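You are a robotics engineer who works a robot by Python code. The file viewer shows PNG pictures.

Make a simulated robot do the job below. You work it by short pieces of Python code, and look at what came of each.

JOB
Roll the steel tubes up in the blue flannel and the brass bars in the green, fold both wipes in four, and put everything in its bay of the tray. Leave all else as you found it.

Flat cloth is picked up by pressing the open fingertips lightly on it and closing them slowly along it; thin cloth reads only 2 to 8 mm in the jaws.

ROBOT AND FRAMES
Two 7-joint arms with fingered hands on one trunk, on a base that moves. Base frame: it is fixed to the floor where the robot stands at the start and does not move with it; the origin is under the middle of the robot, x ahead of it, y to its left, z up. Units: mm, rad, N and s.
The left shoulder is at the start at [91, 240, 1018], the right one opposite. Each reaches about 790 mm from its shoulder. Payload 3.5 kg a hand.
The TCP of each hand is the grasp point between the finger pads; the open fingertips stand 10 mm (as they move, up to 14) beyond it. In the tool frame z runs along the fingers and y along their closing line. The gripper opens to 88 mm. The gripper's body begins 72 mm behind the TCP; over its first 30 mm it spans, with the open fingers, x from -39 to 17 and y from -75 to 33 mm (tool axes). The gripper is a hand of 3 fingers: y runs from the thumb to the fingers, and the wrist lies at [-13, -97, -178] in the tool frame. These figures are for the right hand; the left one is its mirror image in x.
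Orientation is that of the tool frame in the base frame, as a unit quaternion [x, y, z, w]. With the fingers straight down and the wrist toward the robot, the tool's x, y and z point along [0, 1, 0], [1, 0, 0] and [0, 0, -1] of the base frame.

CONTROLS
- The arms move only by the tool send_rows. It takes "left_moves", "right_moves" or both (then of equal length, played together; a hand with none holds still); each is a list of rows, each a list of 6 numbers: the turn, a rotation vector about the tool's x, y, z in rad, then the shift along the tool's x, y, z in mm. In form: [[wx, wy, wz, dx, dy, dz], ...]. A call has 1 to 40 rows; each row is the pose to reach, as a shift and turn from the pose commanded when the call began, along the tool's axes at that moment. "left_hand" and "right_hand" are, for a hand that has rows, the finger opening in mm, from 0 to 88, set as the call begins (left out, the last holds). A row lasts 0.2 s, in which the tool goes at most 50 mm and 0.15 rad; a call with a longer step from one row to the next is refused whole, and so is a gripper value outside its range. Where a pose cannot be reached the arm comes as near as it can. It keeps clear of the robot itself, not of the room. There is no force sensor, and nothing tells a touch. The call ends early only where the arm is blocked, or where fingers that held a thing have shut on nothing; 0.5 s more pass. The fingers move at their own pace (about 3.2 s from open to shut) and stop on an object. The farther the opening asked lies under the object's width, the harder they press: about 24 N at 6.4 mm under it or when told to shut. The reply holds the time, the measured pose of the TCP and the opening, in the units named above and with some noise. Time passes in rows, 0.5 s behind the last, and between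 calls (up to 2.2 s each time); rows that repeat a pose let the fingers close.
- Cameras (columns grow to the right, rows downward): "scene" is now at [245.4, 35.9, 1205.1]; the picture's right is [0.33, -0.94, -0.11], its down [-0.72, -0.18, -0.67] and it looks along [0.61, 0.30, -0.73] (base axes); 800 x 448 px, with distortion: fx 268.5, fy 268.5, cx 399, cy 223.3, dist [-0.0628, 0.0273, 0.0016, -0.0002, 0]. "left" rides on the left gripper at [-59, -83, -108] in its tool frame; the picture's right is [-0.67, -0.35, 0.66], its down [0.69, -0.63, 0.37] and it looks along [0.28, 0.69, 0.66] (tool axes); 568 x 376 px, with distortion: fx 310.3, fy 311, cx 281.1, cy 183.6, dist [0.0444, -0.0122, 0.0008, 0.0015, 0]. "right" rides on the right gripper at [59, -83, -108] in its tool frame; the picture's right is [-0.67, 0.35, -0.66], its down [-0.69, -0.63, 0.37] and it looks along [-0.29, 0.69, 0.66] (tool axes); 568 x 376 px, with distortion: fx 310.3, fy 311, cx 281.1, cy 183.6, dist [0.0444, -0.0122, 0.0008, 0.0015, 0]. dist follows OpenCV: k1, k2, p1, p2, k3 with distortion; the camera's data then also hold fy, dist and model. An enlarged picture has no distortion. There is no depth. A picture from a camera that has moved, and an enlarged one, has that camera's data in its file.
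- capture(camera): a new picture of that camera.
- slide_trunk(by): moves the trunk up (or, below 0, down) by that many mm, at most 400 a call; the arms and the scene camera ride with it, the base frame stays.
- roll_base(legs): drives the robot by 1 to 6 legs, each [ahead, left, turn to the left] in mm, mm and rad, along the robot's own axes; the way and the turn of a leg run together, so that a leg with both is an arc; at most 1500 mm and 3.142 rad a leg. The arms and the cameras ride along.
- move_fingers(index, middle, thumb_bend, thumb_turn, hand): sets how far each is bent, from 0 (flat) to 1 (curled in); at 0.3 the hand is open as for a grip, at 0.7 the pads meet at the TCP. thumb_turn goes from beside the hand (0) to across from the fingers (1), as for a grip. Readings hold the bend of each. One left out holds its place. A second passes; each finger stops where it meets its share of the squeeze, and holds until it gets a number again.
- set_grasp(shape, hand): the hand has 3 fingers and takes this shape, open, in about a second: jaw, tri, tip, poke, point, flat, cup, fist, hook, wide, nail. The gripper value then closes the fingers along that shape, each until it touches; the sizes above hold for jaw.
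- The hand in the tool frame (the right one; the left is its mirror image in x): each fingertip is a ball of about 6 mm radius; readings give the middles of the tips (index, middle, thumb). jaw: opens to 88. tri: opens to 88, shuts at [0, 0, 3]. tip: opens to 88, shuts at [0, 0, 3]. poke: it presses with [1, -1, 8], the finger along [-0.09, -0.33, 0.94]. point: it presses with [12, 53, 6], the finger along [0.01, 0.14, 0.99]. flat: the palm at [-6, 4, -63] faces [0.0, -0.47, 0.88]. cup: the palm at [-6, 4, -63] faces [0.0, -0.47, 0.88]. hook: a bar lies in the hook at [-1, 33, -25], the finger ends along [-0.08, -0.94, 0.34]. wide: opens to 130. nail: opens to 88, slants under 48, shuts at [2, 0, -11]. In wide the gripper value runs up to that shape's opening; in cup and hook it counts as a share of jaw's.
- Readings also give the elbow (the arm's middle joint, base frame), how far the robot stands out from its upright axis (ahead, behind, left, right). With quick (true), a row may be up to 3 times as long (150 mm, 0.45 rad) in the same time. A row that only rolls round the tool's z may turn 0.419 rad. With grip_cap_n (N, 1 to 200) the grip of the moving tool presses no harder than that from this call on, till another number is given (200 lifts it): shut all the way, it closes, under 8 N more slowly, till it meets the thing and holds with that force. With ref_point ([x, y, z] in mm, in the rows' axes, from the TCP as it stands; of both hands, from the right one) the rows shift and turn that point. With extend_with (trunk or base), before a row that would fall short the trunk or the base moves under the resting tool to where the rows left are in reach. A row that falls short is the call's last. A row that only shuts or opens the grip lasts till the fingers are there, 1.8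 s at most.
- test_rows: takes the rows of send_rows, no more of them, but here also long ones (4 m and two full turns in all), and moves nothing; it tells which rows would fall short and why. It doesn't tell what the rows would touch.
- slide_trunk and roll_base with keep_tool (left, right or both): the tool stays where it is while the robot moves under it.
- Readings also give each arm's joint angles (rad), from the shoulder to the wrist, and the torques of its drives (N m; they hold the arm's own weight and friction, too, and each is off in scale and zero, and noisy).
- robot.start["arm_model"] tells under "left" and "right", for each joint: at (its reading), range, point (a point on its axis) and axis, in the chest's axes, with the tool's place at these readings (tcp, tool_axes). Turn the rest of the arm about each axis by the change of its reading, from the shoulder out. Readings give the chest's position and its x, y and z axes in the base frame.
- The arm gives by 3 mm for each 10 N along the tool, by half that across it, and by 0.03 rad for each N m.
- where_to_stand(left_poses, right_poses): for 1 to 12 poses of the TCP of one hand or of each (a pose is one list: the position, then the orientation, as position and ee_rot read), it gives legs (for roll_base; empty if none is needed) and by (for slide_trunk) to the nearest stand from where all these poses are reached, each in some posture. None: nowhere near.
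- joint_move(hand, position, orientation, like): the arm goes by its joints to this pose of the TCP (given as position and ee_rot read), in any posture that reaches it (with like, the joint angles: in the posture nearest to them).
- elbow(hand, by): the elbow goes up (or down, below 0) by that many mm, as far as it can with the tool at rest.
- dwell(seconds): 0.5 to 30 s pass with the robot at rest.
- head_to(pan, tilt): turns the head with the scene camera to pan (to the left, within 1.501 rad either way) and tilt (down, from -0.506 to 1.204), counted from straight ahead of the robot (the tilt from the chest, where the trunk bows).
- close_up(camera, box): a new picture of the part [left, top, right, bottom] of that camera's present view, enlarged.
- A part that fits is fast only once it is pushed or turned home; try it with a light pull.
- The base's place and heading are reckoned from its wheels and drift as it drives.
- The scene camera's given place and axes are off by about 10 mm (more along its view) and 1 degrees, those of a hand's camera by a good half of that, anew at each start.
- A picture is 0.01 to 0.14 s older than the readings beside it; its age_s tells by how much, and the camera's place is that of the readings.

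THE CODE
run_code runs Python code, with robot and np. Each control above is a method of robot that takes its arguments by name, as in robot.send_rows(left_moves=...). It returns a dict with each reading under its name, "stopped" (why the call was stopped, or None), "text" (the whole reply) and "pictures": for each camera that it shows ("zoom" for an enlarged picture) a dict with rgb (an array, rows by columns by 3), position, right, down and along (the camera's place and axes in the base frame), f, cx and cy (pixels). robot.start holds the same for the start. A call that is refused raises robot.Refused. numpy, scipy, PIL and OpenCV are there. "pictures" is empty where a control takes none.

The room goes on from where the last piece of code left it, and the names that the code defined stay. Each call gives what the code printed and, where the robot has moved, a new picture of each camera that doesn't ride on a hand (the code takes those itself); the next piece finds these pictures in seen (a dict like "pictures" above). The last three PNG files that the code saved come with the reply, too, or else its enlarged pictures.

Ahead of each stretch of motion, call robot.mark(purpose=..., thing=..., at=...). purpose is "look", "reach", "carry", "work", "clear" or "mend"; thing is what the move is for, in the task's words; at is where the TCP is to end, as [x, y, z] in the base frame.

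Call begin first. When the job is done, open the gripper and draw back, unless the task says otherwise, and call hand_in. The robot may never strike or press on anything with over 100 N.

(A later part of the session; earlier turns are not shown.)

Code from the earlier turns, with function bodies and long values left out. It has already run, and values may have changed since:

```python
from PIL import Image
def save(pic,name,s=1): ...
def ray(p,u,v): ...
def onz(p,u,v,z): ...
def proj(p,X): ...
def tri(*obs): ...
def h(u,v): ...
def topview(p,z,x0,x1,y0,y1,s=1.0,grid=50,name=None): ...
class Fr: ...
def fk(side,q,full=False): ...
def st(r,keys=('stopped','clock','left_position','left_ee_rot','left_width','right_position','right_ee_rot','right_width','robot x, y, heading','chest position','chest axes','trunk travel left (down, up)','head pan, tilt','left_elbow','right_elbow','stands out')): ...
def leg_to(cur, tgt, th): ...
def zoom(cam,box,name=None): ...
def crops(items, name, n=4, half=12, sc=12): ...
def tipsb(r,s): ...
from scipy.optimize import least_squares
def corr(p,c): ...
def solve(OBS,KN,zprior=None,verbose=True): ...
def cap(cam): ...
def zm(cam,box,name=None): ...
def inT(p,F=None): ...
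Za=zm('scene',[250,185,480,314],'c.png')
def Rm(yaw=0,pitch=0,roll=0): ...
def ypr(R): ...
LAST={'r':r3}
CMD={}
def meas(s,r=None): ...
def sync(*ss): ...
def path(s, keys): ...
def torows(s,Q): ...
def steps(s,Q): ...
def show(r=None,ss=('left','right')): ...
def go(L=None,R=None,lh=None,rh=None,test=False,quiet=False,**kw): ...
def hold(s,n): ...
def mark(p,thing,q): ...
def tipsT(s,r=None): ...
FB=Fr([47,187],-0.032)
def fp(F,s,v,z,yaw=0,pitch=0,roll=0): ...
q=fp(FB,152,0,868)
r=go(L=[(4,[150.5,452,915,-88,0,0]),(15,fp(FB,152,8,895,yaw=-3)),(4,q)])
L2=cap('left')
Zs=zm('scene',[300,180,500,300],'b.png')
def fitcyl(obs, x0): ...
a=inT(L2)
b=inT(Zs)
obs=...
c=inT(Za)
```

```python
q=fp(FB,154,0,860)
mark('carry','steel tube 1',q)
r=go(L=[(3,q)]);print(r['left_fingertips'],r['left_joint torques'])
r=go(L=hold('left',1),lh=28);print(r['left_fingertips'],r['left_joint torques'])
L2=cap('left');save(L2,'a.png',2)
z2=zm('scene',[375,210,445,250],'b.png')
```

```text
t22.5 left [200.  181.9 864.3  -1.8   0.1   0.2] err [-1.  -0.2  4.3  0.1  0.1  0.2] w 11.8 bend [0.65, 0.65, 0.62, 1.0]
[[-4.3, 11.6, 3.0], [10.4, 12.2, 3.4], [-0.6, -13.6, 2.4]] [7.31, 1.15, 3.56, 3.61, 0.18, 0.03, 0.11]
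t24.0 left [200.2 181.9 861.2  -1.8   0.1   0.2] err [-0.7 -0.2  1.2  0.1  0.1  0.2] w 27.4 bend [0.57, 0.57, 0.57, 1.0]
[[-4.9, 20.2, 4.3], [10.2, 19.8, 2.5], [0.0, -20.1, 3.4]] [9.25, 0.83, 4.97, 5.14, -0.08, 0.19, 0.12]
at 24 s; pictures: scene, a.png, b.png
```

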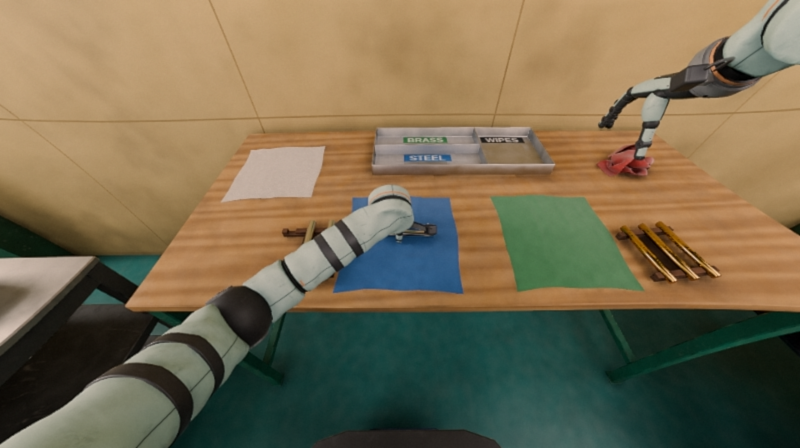

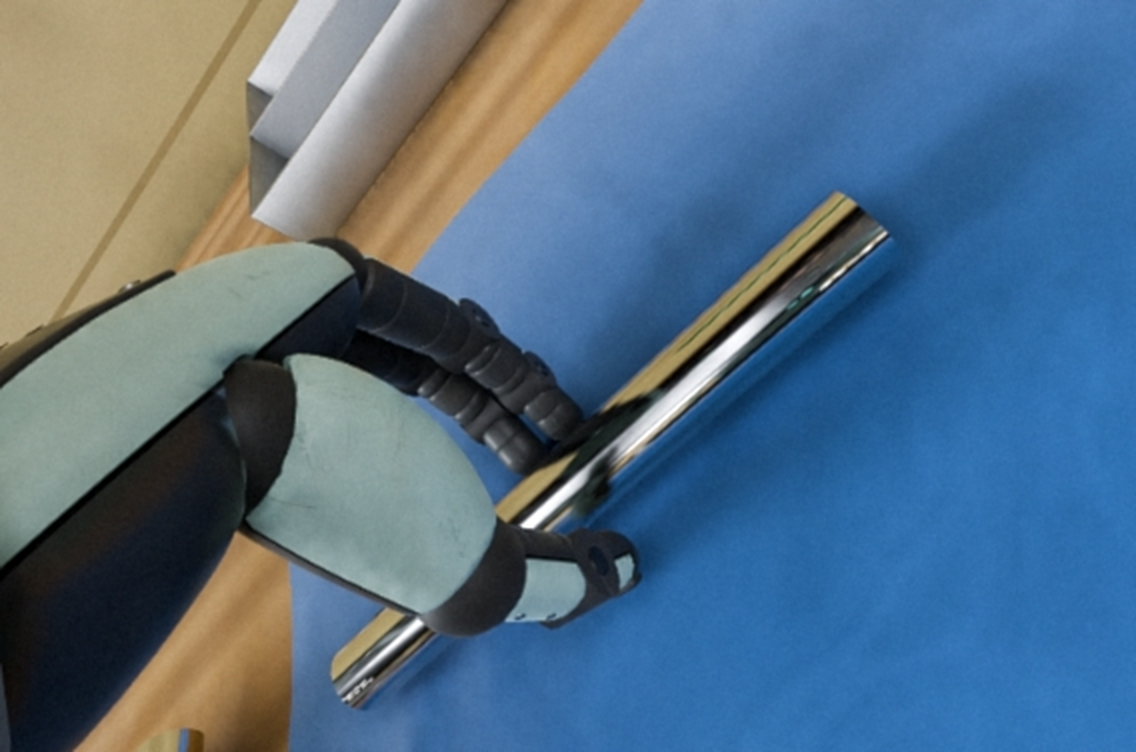

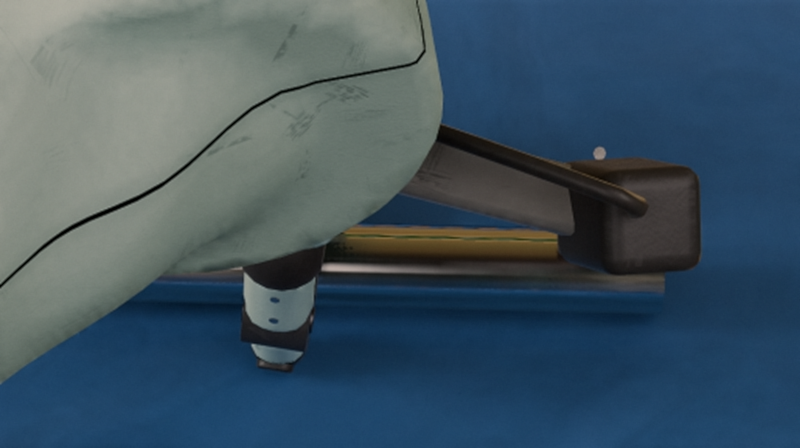

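```python
def pick_rod(s,src,name,yaw_sign,open_=34):
    # from low over the flannel to the rack
    c=CMD[s].copy();K='L' if s=='left' else 'R';hk='lh' if s=='left' else 'rh'
    mark('reach',name,src)
    up=c.copy();up[2]=893;up[3]+=0.03*(src[3]-c[3])
    hv=np.array(src,float);hv[2]=906;hv[3]-=0.02*(src[3]-c[3])
    go(**{K:[(3,up),(15,hv),(4,src)],hk:open_})
    r=go(**{K:hold(s,1),hk:0},grip_cap_n=20);print(r[s+'_fingertips'])
def carry_rod(s,dst,name):
    c=CMD[s].copy();K='L' if s=='left' else 'R'
    mark('carry',name,dst)
    up=c.copy();up[2]=912;up[3]+=0.02*(dst[3]-c[3])
    hv=np.array(dst,float);hv[2]=897;hv[3]-=0.02*(dst[3]-c[3])
    r=go(**{K:[(4,up),(15,hv),(4,dst)]});print(r[s+'_fingertips'],r[s+'_joint torques'])
pick_rod('left',[147.5,403.8,873,-90,0,0],'steel tube 2',-1)
Zs=zm('scene',[300,180,500,300],'b.png')
topview(inT(Zs),860,20,300,20,340,3,20,'c.png');
```

```text
t28.8 left [146.8 403.9 874.4 -89.8   0.2   0. ] err [-0.7  0.1  1.4  0.2  0.2  0. ] w 33.7 bend [0.55, 0.55, 0.55, 1.0]
t30.7 left [146.9 404.1 874.4 -89.8   0.2   0. ] err [-0.6  0.3  1.4  0.2  0.2  0. ] w 12.6 bend [0.65, 0.64, 0.63, 1.0]
[[-3.9, 12.3, 3.1], [9.9, 11.9, 3.3], [-0.7, -13.4, 2.7]]
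at 31 s; pictures: scene, b.png, c.png
```

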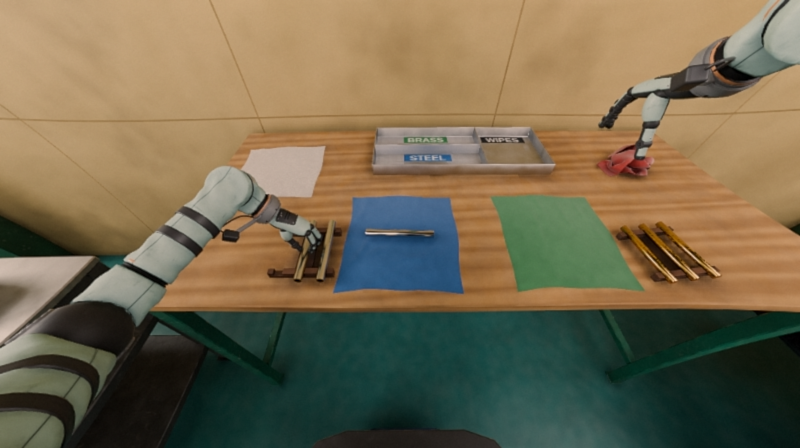

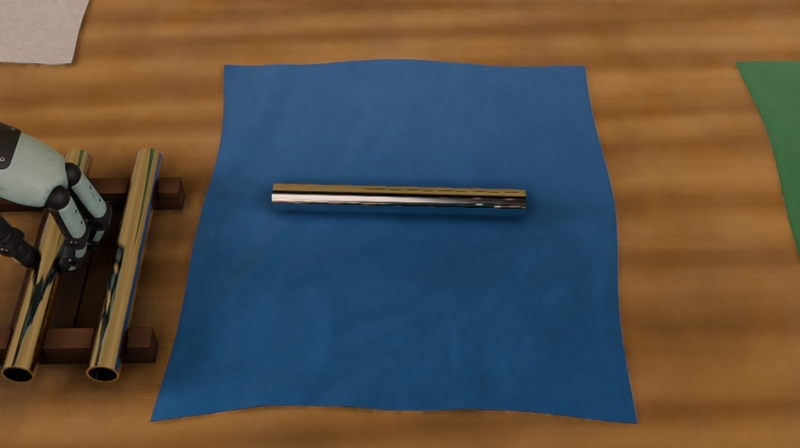

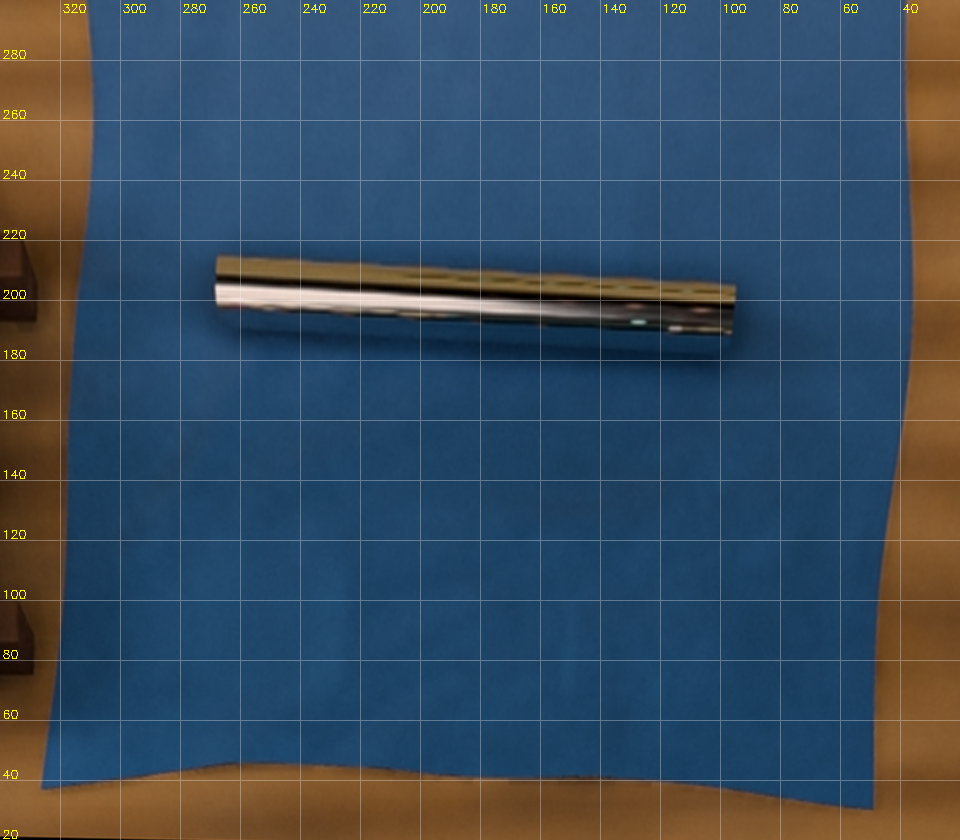

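```python
carry_rod('left',fp(FB,118.5,0,862,yaw=-.3),'steel tube 2')
go(L=hold('left',1),lh=23)
pick_rod('left',[147,353.8,873,-90,0,0],'steel tube 3',-1,open_=27)
Zs=zm('scene',[300,180,500,300],'b.png')
topview(inT(Zs),860,20,300,20,340,3,20,'c.png');
```

```text
t35.7 left [164.5 182.7 864.6  -2.2  -0.    0.2] err [-1.  -0.5  2.6 -0.  -0.   0.2] w 11.5 bend [0.65, 0.65, 0.63, 1.0]
[[-4.1, 11.4, 2.6], [9.9, 11.9, 3.3], [0.0, -14.7, 3.0]] [8.51, 0.68, 5.19, 3.95, -0.04, 0.06, 0.09]
t36.8 left [164.3 182.8 863.   -2.2   0.1   0.2] err [-1.1 -0.4  1.  -0.   0.1  0.2] w 22.6 bend [0.59, 0.59, 0.59, 1.0]
t41.6 left [145.8 354.  874.4 -90.   -0.2  -0.1] err [-1.2  0.2  1.4  0.  -0.2 -0.1] w 25.5 bend [0.57, 0.58, 0.59, 1.0]
t42.9 left [145.8 354.  874.2 -89.8  -0.2  -0.1] err [-1.2  0.2  1.2  0.2 -0.2 -0.1] w 12.6 bend [0.64, 0.64, 0.64, 1.0]
[[-7.8, 11.8, 3.4], [9.8, 12.9, 3.2], [0.7, -13.3, 2.0]]
at 43 s; pictures: scene, b.png, c.png
```

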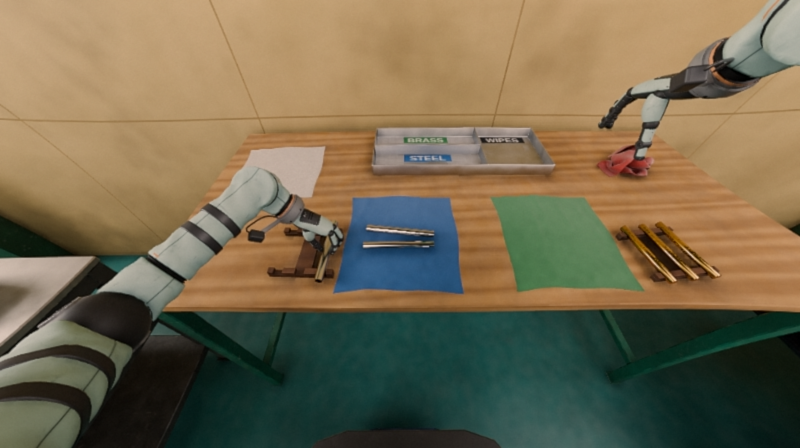

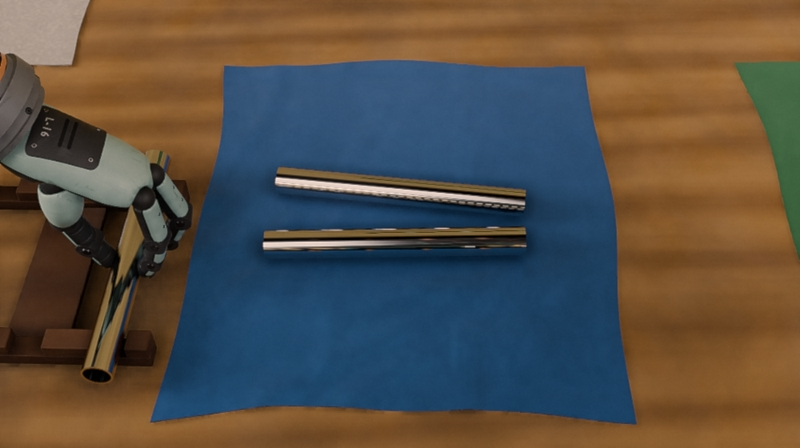

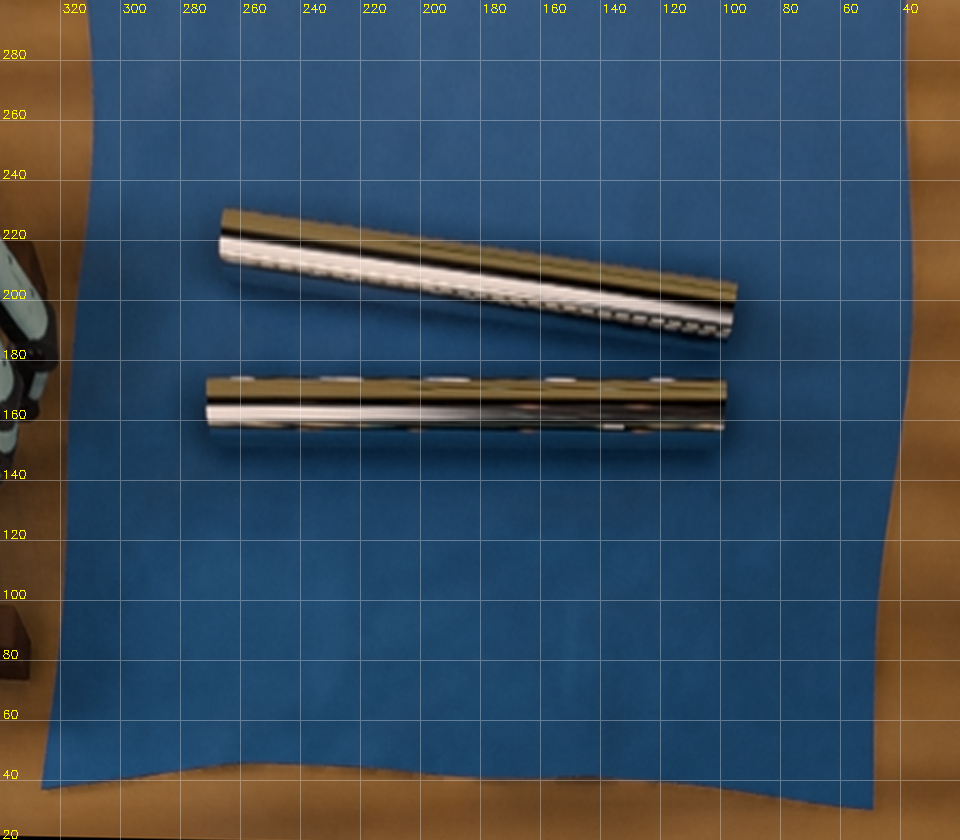

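```python
carry_rod('left',fp(FB,80,-1,862,yaw=0),'steel tube 3')
go(L=hold('left',1),lh=23)
mark('clear','steel tube 3',fp(FB,80,0,895))
go(L=[(3,fp(FB,80,-1,895))])
gl=fp(FB,133,66,905,0,13,-10);gr=fp(FB,120,-66,905,0,13,10)
L=[(14,gl)];R=[(14,gr)]
go(L=L+[(3,fp(FB,133,66,875,0,13,-10)),(4,fp(FB,105,66,863,0,0,-10))],R=R+[(3,fp(FB,120,-66,875,0,13,10)),(4,fp(FB,105,-66,863,0,0,10))],test=True)
```

```text
t47.9 left [126.  183.  864.4  -2.2  -0.1   0.1] err [-0.9 -0.4  2.4 -0.3 -0.1  0.1] w 12.6 bend [0.65, 0.64, 0.63, 1.0]
[[-3.6, 11.9, 3.4], [8.5, 12.6, 3.7], [2.1, -12.9, 2.5]] [7.56, 0.99, 5.6, 4.29, -0.05, 0.19, 0.09]
t49.4 left [126.1 183.2 863.3  -2.2  -0.1   0.1] err [-0.8 -0.3  1.3 -0.3 -0.1  0.1] w 26.3 bend [0.6, 0.59, 0.56, 1.0]
t50.5 left [126.2 182.8 896.3  -2.2  -0.1   0.1] err [-0.7 -0.6  1.3 -0.3 -0.1  0.1] w 22.2 bend [0.6, 0.6, 0.6, 1.0]
{'left': [13.392, 0.078], 'right': [40.26, 0.078]} every row is in reach
left fingertips at the last pose, as now bent (base frame): [[586.0, 524.0, 861.0], [583.0, 538.0, 860.0], [550.0, 519.0, 861.0]]
right fingertips at the last pose, as now bent (base frame): [[650.0, 417.0, 863.0], [655.0, 404.0, 860.0], [556.0, 384.0, 863.0]]
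at 51 s; pictures: scene
```

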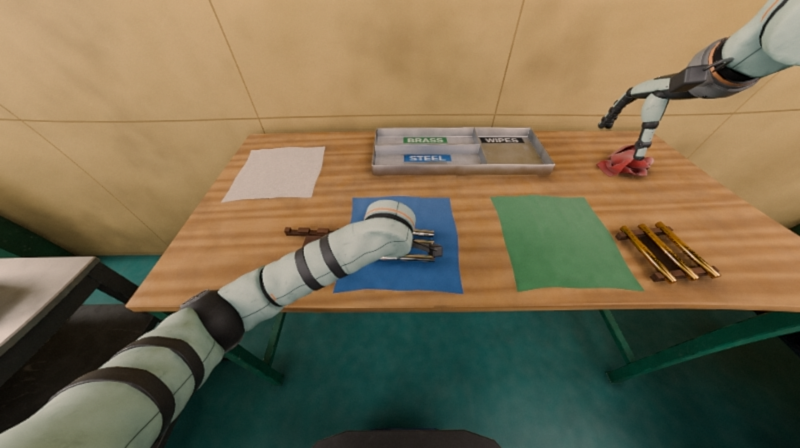

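```python
gl=fp(FB,141,66,903,0,13,-10);gr=fp(FB,127,-66,903,0,13,10)
mark('reach','steel tubes',gl)
go(L=[(14,gl)],R=[(14,gr)],lh=88)
print(FB.t(tipsT('left')),FB.t(tipsT('right')))
L2=cap('left');R2=cap('right');save(L2,'a.png',2)
Zs=zm('scene',[300,180,500,300],'b.png')
def inF(p,F): return inT(inT(p),F)
Image.fromarray(np.hstack([topview(inF(p,FB),860,0,240,-150,150,2.5,20) for p in (L2,R2)])).save('c.png')
```

```text
t54.4 left [188.9 248.3 904.7  -1.9  12.9 -10.1] err [-1.1 -0.1  1.7 -0.1 -0.1 -0.1] w 79.5 bend [0.31, 0.3, 0.35, 0.97]
t54.4 right [171.3 117.7 904.3  -1.6  12.9   9.9] err [-0.5  0.7  1.3  0.2 -0.1 -0.1] w 87.7 bend [0.3, 0.3, 0.3, 0.97]
[[187.6  60.1 892.4]
 [187.4  74.  889. ]
 [ 91.1  66.  915.6]] [[173.7 -59.7 892.7]
 [174.6 -73.7 888.9]
 [ 76.7 -65.4 914.7]]
at 57 s; pictures: scene, a.png, b.png, c.png
```

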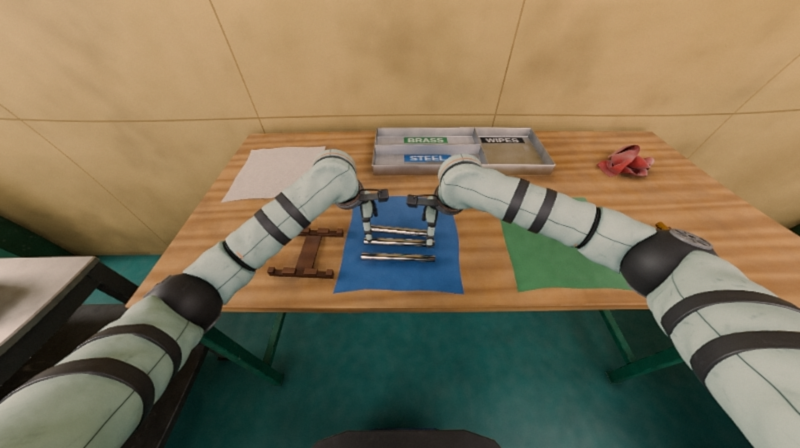

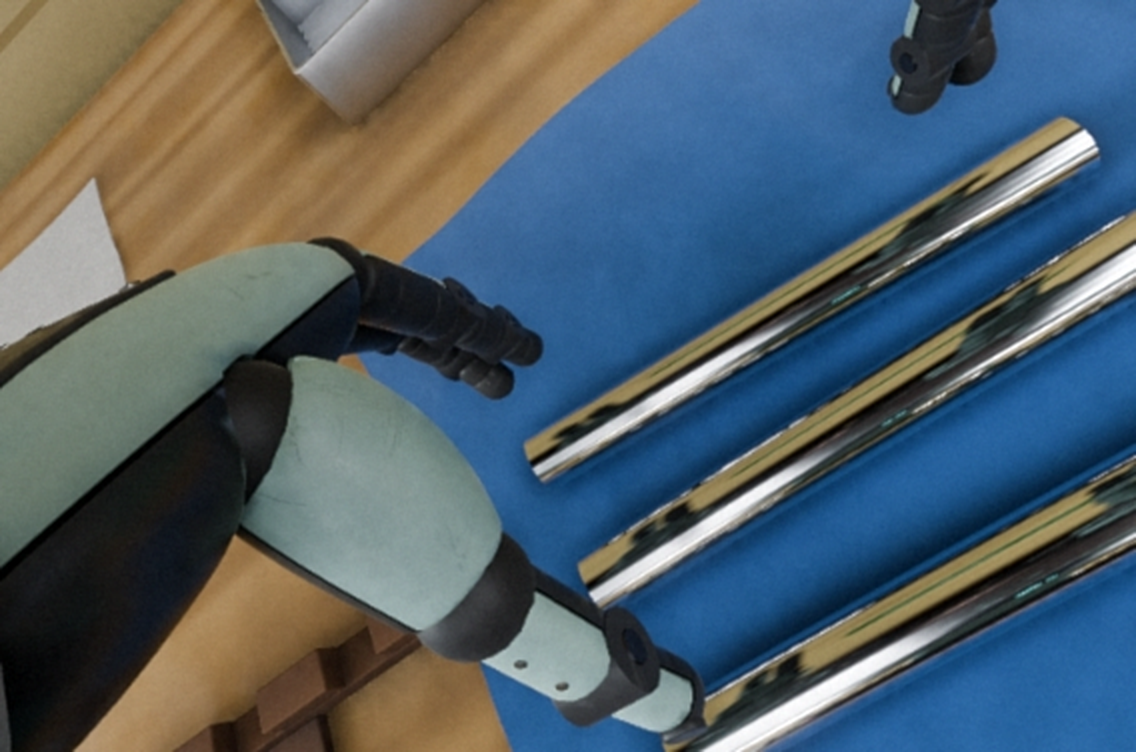

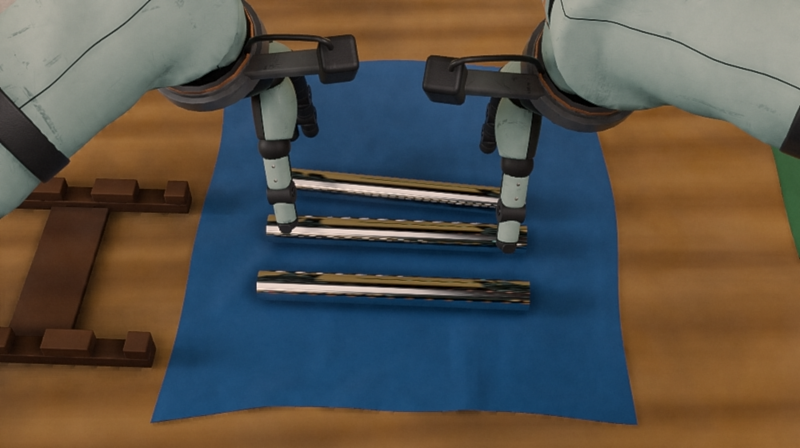

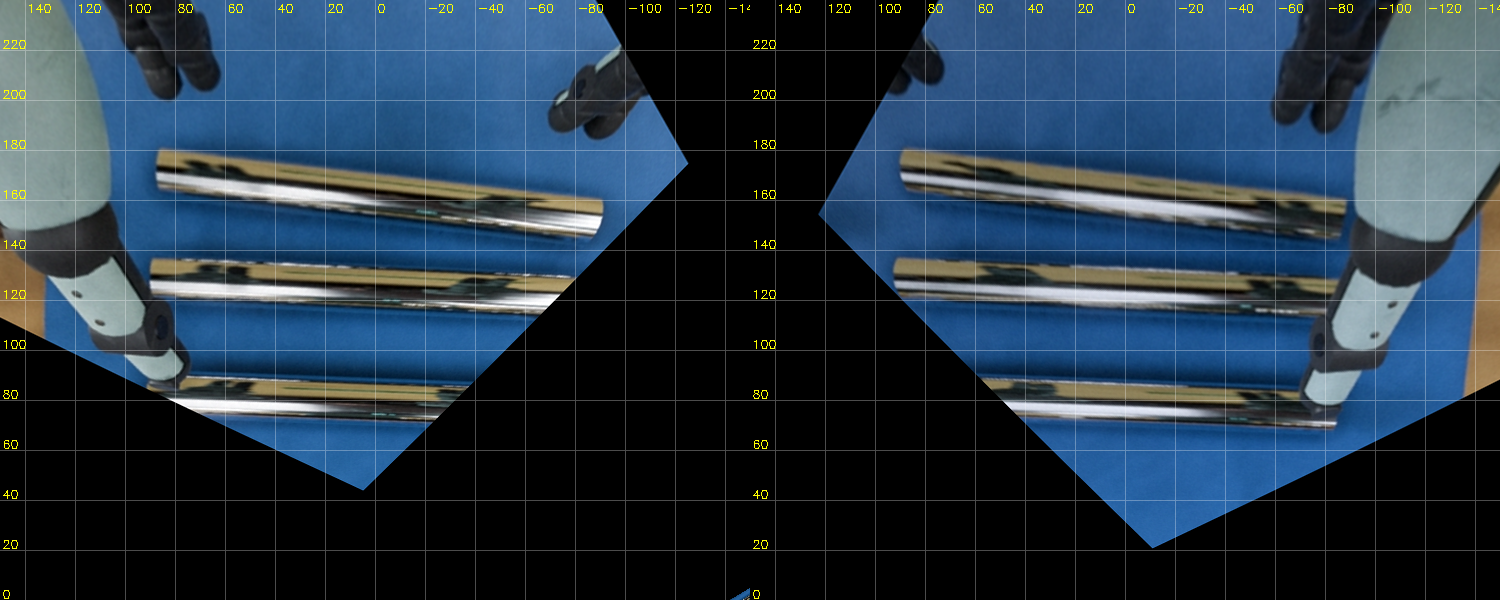

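```python
def both(F,s,v,z,yaw=0,pitch=0,roll=0): return fp(F,s,v,z,-yaw,pitch,-roll),fp(F,s,-v,z,yaw,pitch,roll)
def keys2(F,ks):
    L=[];R=[]
    for n,*a in ks:
        l,r_=both(F,*a);L.append((n,l));R.append((n,r_))
    return dict(L=L,R=R)
k=keys2(FB,[(3,142,66,874,0,13,10),(6,108,66,872,0,11,10),(3,107,66,862.5,0,0,10)])
k['R'][0]=(3,fp(FB,127,-66,874,0,13,10))
mark('work','steel tubes',k['L'][-1][1])
go(**k)
go(**keys2(FB,[(7,119.5,66,863,0,0,10),(2,119.5,66,863,0,0,10)]),lh=54,rh=54)
print(FB.t(tipsT('left')),FB.t(tipsT('right')))
L2=cap('left');R2=cap('right')
Zs=zm('scene',[300,180,500,300],'b.png')
Image.fromarray(np.hstack([topview(inF(p,FB),860,0,240,-150,150,2.5,20) for p in (L2,R2)])).save('c.png')
```

```text
t60.4 left [155.3 250.1 863.3  -1.8  -0.   -9.8] err [-0.8  0.6  0.8  0.  -0.   0.2] w 79.5 bend [0.31, 0.3, 0.35, 0.97]
t60.4 right [150.6 117.8 864.3  -1.7  -0.1  10.1] err [-1.2  0.2  1.8  0.1 -0.1  0.1] w 87.7 bend [0.3, 0.3, 0.3, 0.97]
t63.6 left [167.5 249.9 864.4  -1.8  -0.   -9.8] err [-1.   0.8  1.4  0.  -0.   0.2] w 53.6 bend [0.45, 0.45, 0.46, 1.0]
t63.6 right [163.3 117.9 864.6  -1.7   0.1  10.3] err [-1.1  0.7  1.6  0.1  0.1  0.3] w 56.6 bend [0.45, 0.45, 0.44, 0.99]
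[[151.3  62.  862.6]
 [152.5  74.8 860.1]
 [ 84.8  66.9 862.6]] [[151.4 -59.4 861.3]
 [151.2 -73.3 859.5]
 [ 85.1 -65.6 862.5]]
at 64 s; pictures: scene, b.png, c.png
```

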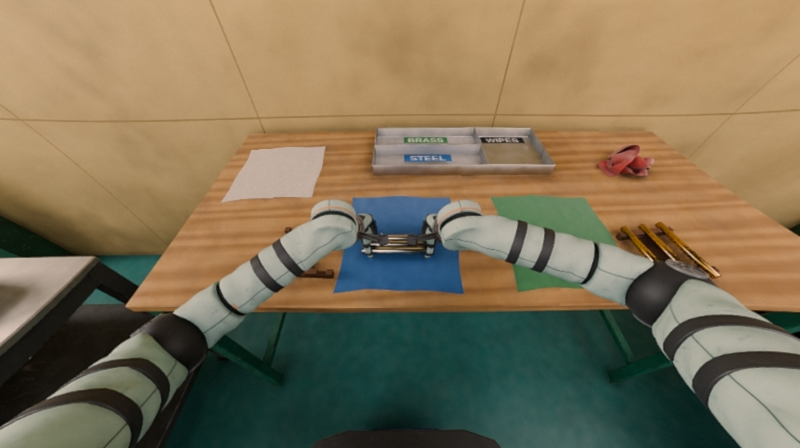

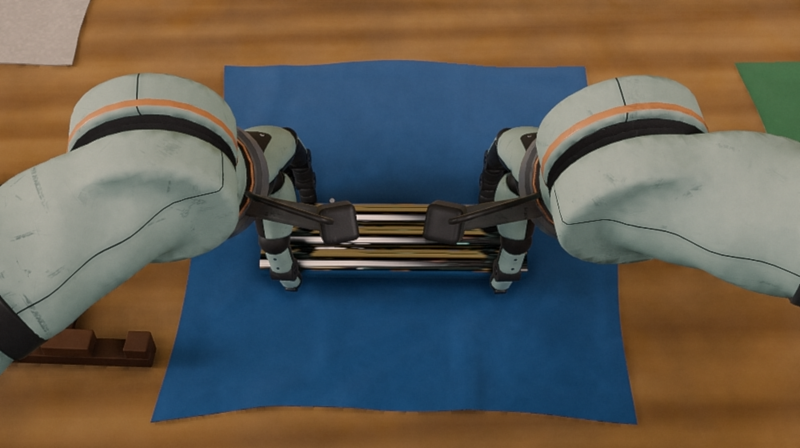

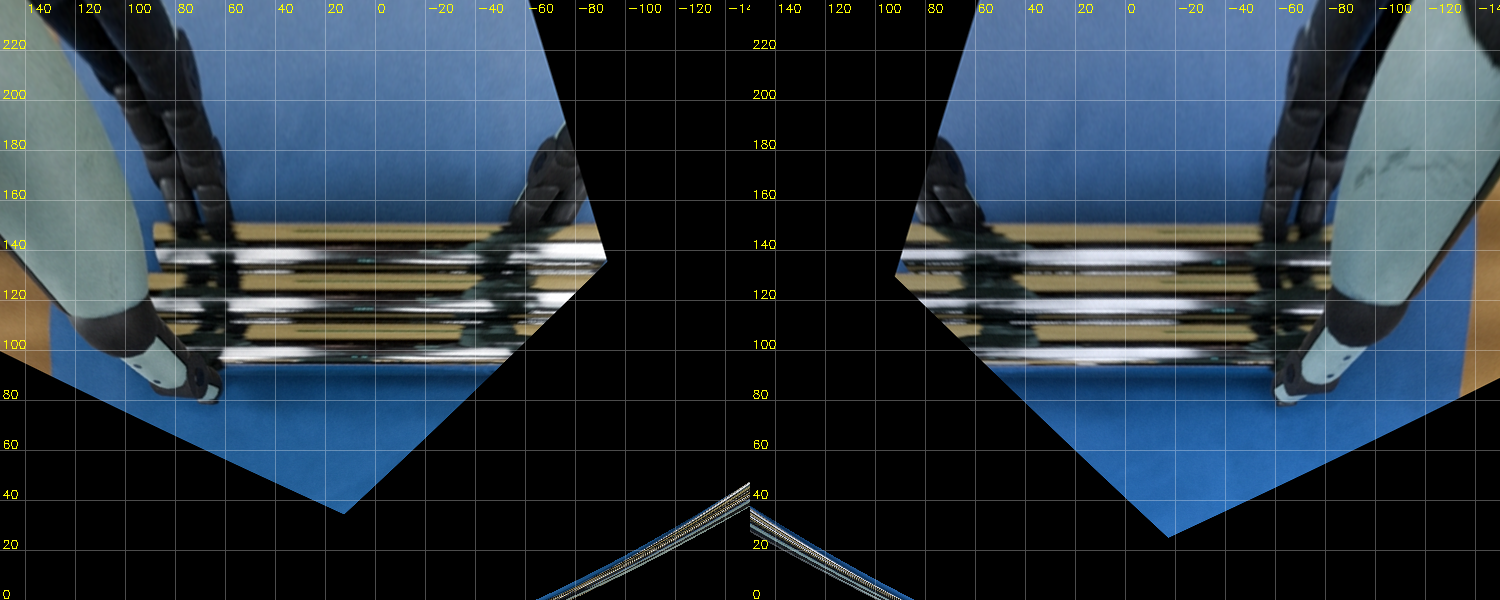

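```python
k=keys2(FB,[(1,119.5,66,863,0,0,10),(3,118,66,886,0,0,10)])
mark('clear','steel tubes',k['L'][-1][1])
go(**k,lh=60,rh=60,quiet=True)
k=keys2(FB,[(6,40,84,878,0,0,1),(3,37,85,864,0,0,0)])
mark('reach','blue flannel edge',k['L'][-1][1])
r=go(**k,lh=40,rh=40)
def tq(r=None): r=r or LAST['r'];print(r['left_joint torques'],r['right_joint torques'])
tq()
r=go(**keys2(FB,[(2,37,85,857.5,0,0,0),(1,37,85,857.5,0,0,0)]));tq()
print(FB.t(tipsT('left')),FB.t(tipsT('right')))
Zs=zm('scene',[320,230,480,320],'b.png')
L2=cap('left');save(L2,'a.png',2)
```

```text
t67.2 left [ 85.5 271.3 865.1  -1.8   0.1   0.1] err [-1.2  0.6  1.1  0.1  0.1  0.1] w 40.3 bend [0.52, 0.52, 0.51, 1.0]
t67.2 right [ 80.  101.  865.1  -1.6  -0.1   0.1] err [-1.3  0.2  1.1  0.2 -0.1  0.1] w 39.2 bend [0.52, 0.52, 0.52, 1.0]
[6.98, 1.72, 6.0, 5.01, -0.11, 0.07, 0.13] [10.81, 1.88, 5.45, 2.44, -0.24, -0.04, 0.09]
t68.3 left [ 85.6 271.1 860.3  -1.8  -0.2   0.1] err [-1.1  0.4  2.8  0.1 -0.2  0.1] w 40.3 bend [0.52, 0.52, 0.51, 1.0]
t68.3 right [ 79.8 101.2 860.3  -1.6  -0.2   0.1] err [-1.5  0.3  2.8  0.2 -0.2  0.1] w 40.0 bend [0.52, 0.52, 0.51, 1.0]
[5.75, 1.95, 3.97, 3.69, 0.17, 0.14, 0.1] [9.95, 2.26, 4.49, 2.05, 0.1, 0.1, 0.05]
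[[ 61.9  80.5 857.2]
 [ 61.1  94.  856.9]
 [  8.7  85.3 857.8]] [[ 61.7 -79.8 857.1]
 [ 61.8 -93.3 857.2]
 [  9.9 -84.8 857.8]]
at 68 s; pictures: scene, b.png, a.png
```

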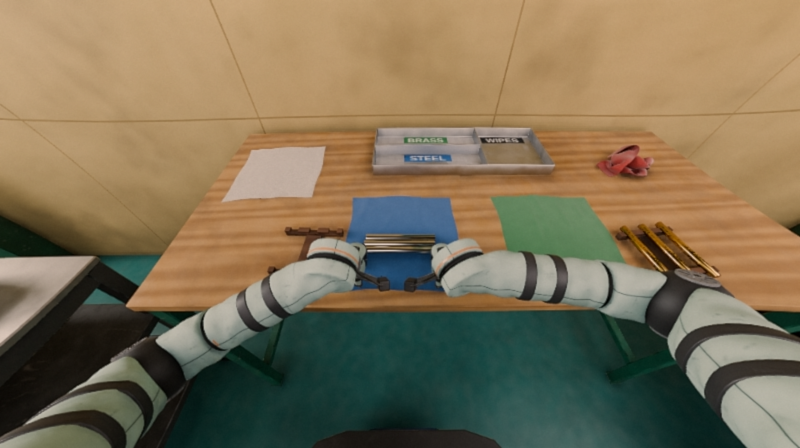

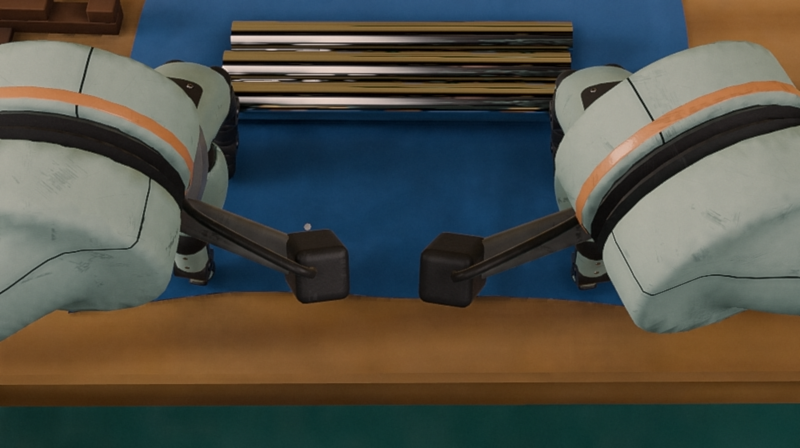

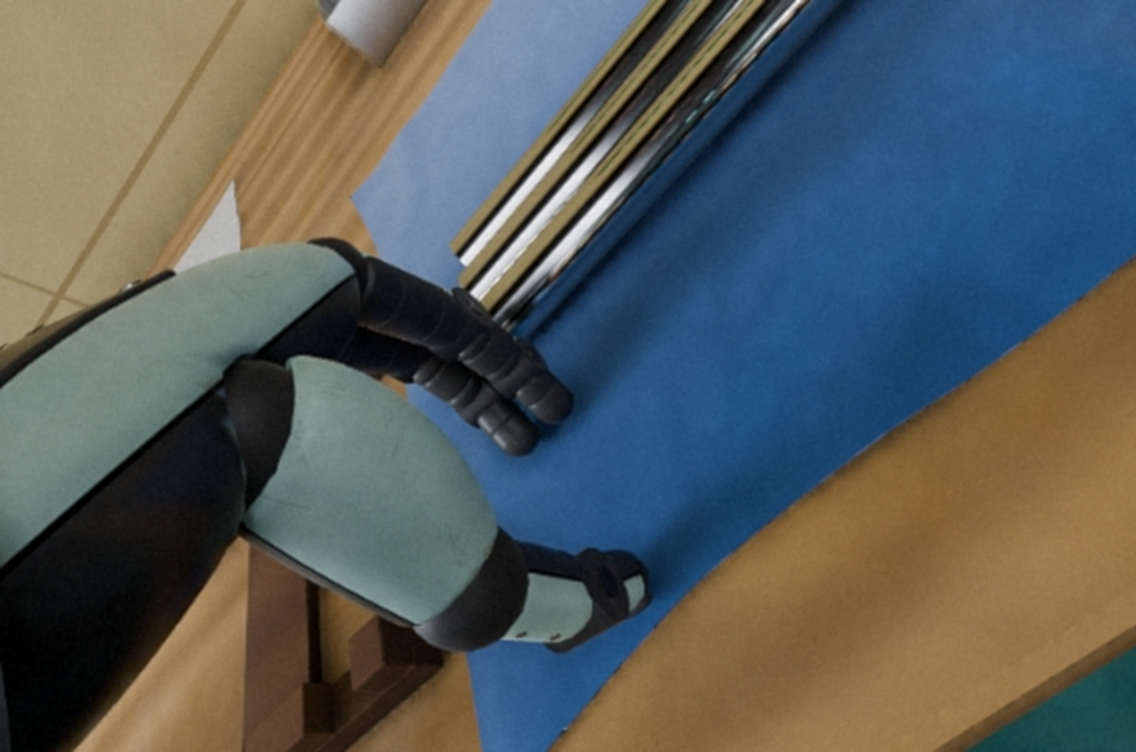

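```python
k=keys2(FB,[(8,55,85,857,0,0,0),(2,55,85,857,0,0,0)])
mark('work','blue flannel edge',k['L'][-1][1])
r=go(**k,lh=0,rh=0,grip_cap_n=24);tq()
print(FB.t(tipsT('left')),FB.t(tipsT('right')))
Zs=zm('scene',[320,230,480,320],'b.png')
L2=cap('left');save(L2,'a.png',2);R2=cap('right');save(R2,'c.png',2)
```

```text
t72.6 left [103.1 269.8 860.9  -1.8  -0.    0.2] err [-1.6 -0.4  3.9  0.1 -0.   0.2] w 0.0 bend [0.71, 0.72, 0.7, 1.0]
t72.6 right [ 97.  101.7 861.1  -1.5  -0.    0.3] err [-2.2  1.4  4.1  0.3 -0.   0.3] w 0.0 bend [0.71, 0.72, 0.7, 1.0]
[5.59, 2.68, 4.21, 2.65, -0.09, -0.12, 0.05] [9.38, 3.21, 3.75, 0.9, -0.05, -0.3, 0.02]
[[ 54.1  79.  857.7]
 [ 52.2  93.2 858.5]
 [ 46.4  84.4 858.6]] [[ 53.  -79.  858.6]
 [ 51.7 -92.4 857.1]
 [ 44.4 -84.6 856.7]]
at 74 s; pictures: scene, b.png, a.png, c.png
```

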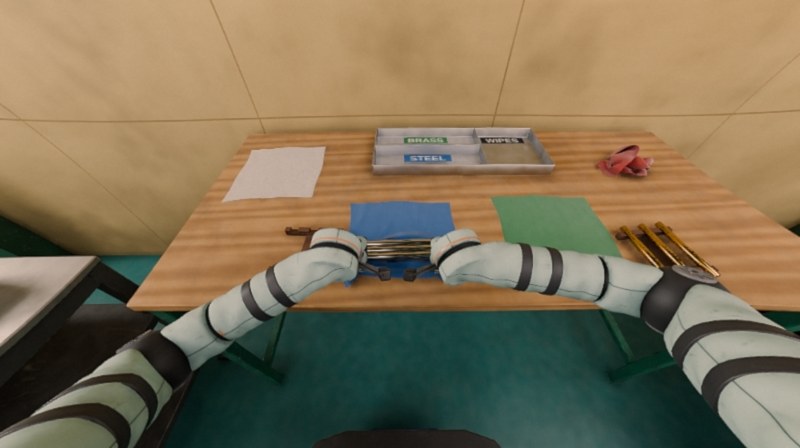

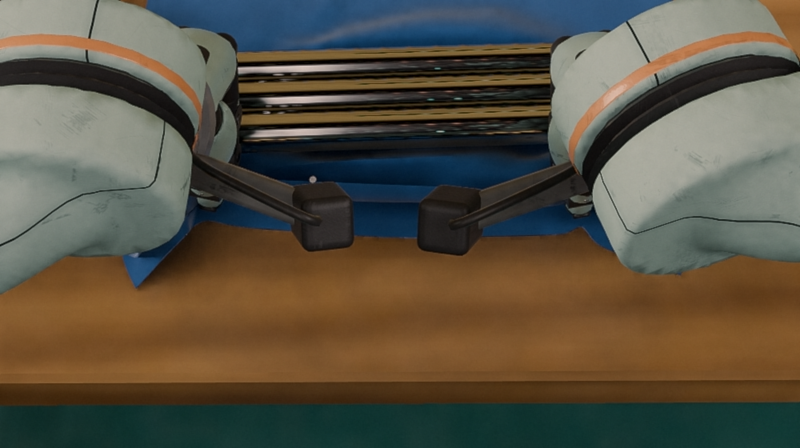

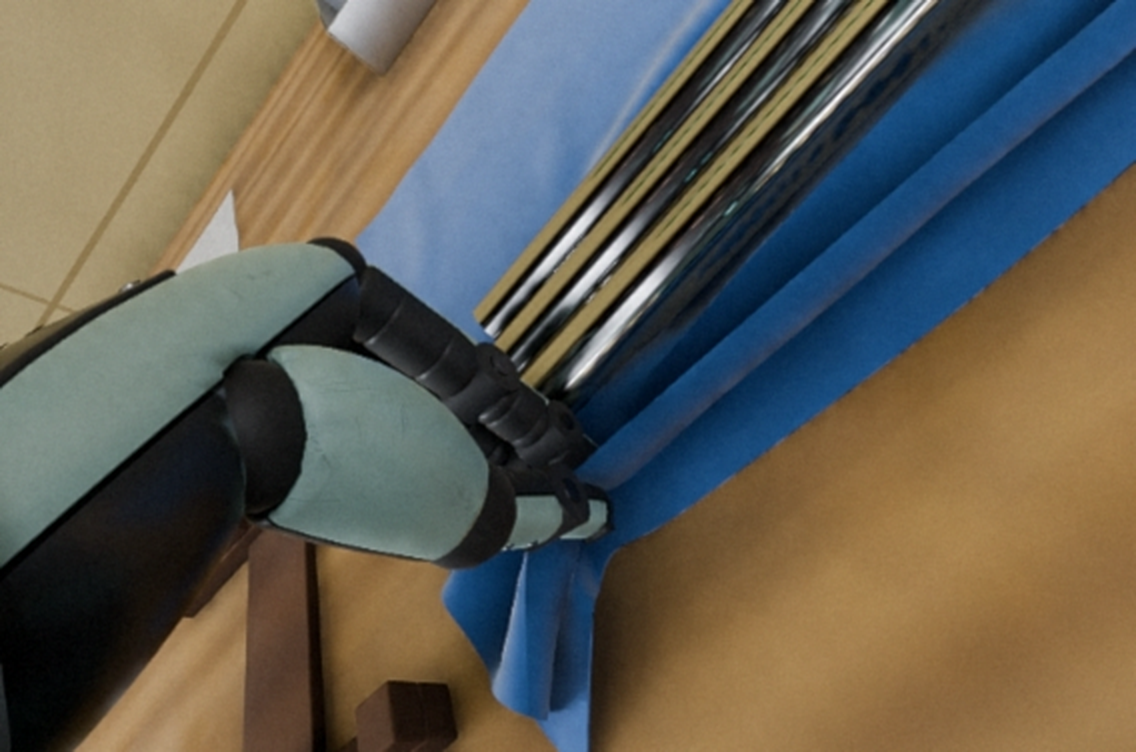

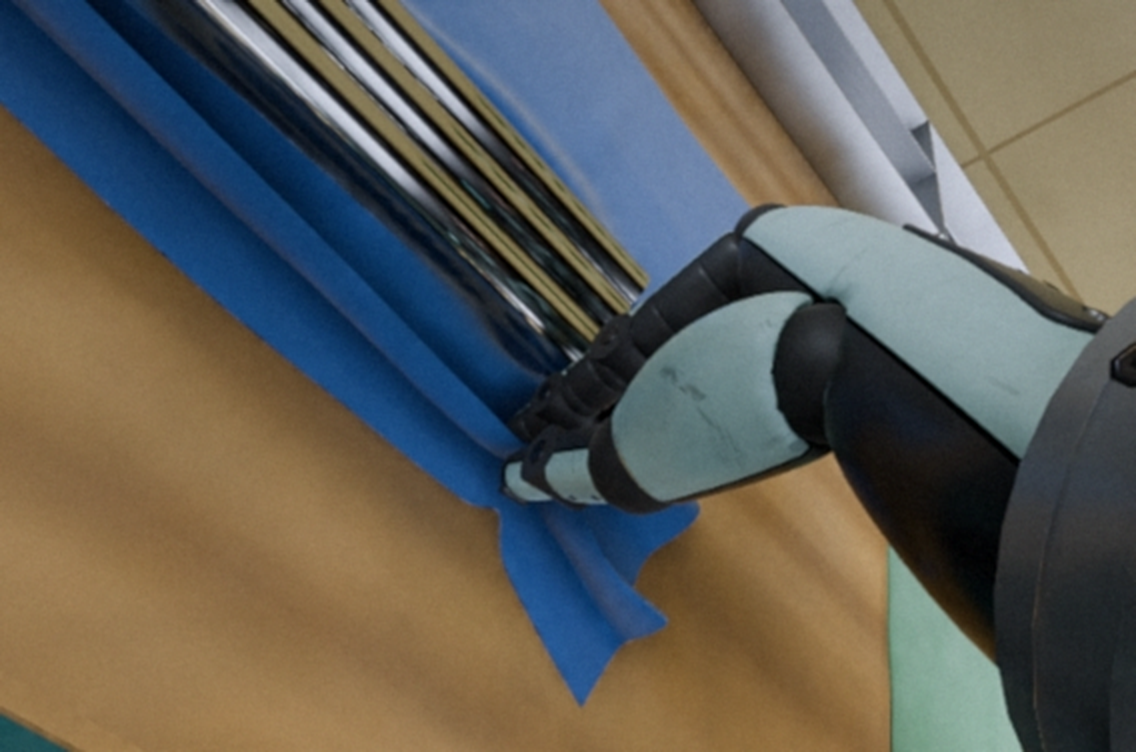

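```python
Zs=zm('scene',[310,185,490,300],'b.png')
Image.fromarray(np.hstack([topview(inF(p,FB),860,-20,240,-160,160,2.3,20) for p in (L2,R2)])).save('c.png')
topview(inF(Zs,FB),850.5,-20,320,-170,170,2.5,20,'a.png');
print(LAST['r']['left_fingertips'],LAST['r']['right_fingertips'])
```

```text
[[-5.6, 0.6, 3.2], [8.6, -1.2, 2.4], [-0.2, -7.1, 2.3]] [[4.7, 0.3, 2.5], [-8.7, -1.1, 4.0], [-0.9, -8.3, 4.4]]
at 74 s; pictures: b.png, c.png, a.png
```

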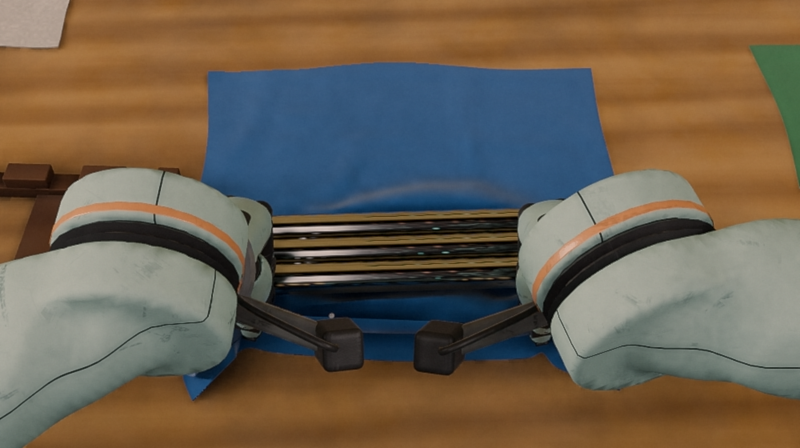

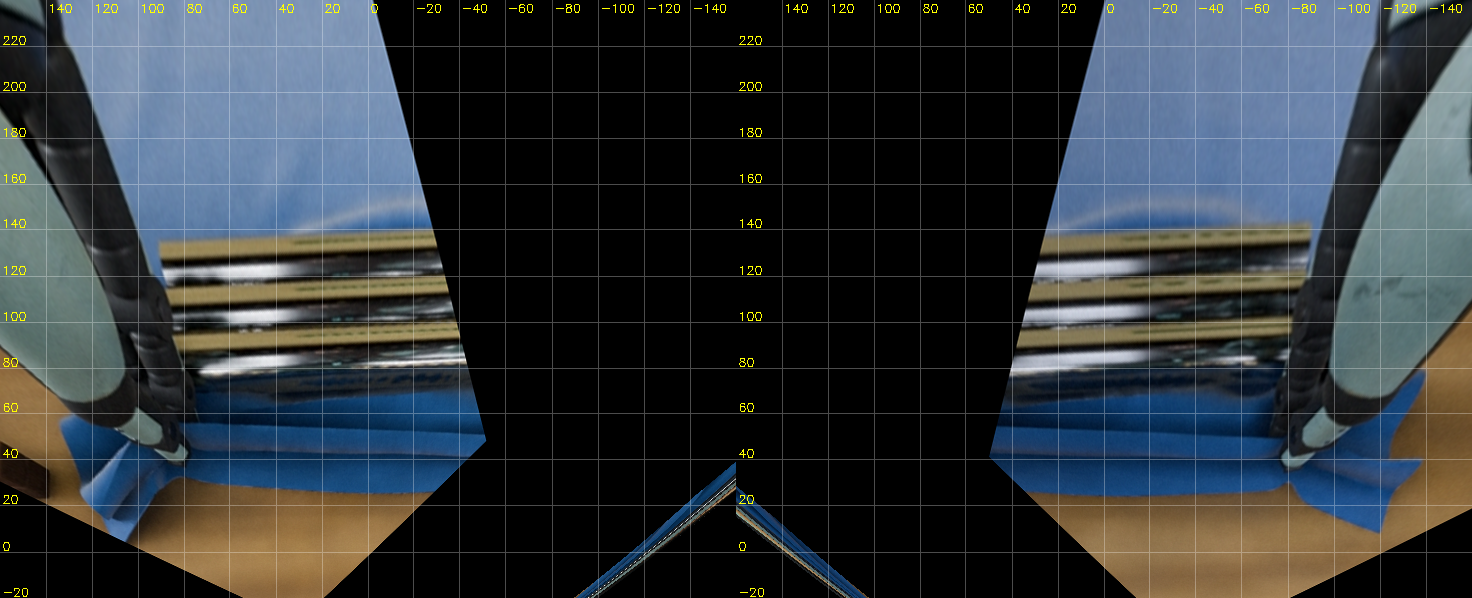

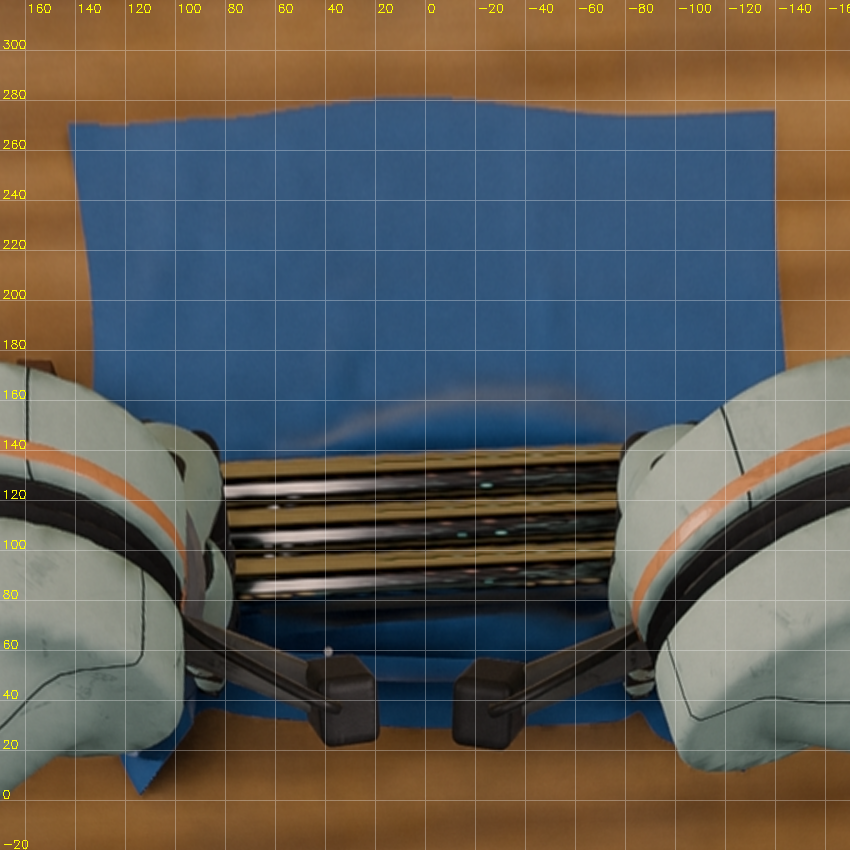

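```python
k=keys2(FB,[(3,58,85,880,0,5,0),(4,82,85,891,0,18,0),(4,108,85,888,0,30,0)])
mark('work','blue flannel edge',k['L'][-1][1])
r=go(**k)
def look3(F,box=[310,185,490,300]):
    global L2,R2,Zs
    L2=cap('left');R2=cap('right');Zs=zm('scene',box,'b.png')
    save(L2,'a.png',2);save(R2,'c.png',2)
look3(FB)
```

```text
t76.9 left [157.1 268.5 889.4  -1.7  30.2   0.1] err [-0.6 -0.   1.4  0.1  0.2  0.1] w 0.0 bend [0.71, 0.72, 0.7, 1.0]
t76.9 right [151.2  99.2 889.8  -2.   29.9  -0.2] err [-1.   0.6  1.8 -0.2 -0.1 -0.2] w 0.0 bend [0.71, 0.72, 0.7, 1.0]
at 79 s; pictures: scene, b.png, a.png, c.png
```

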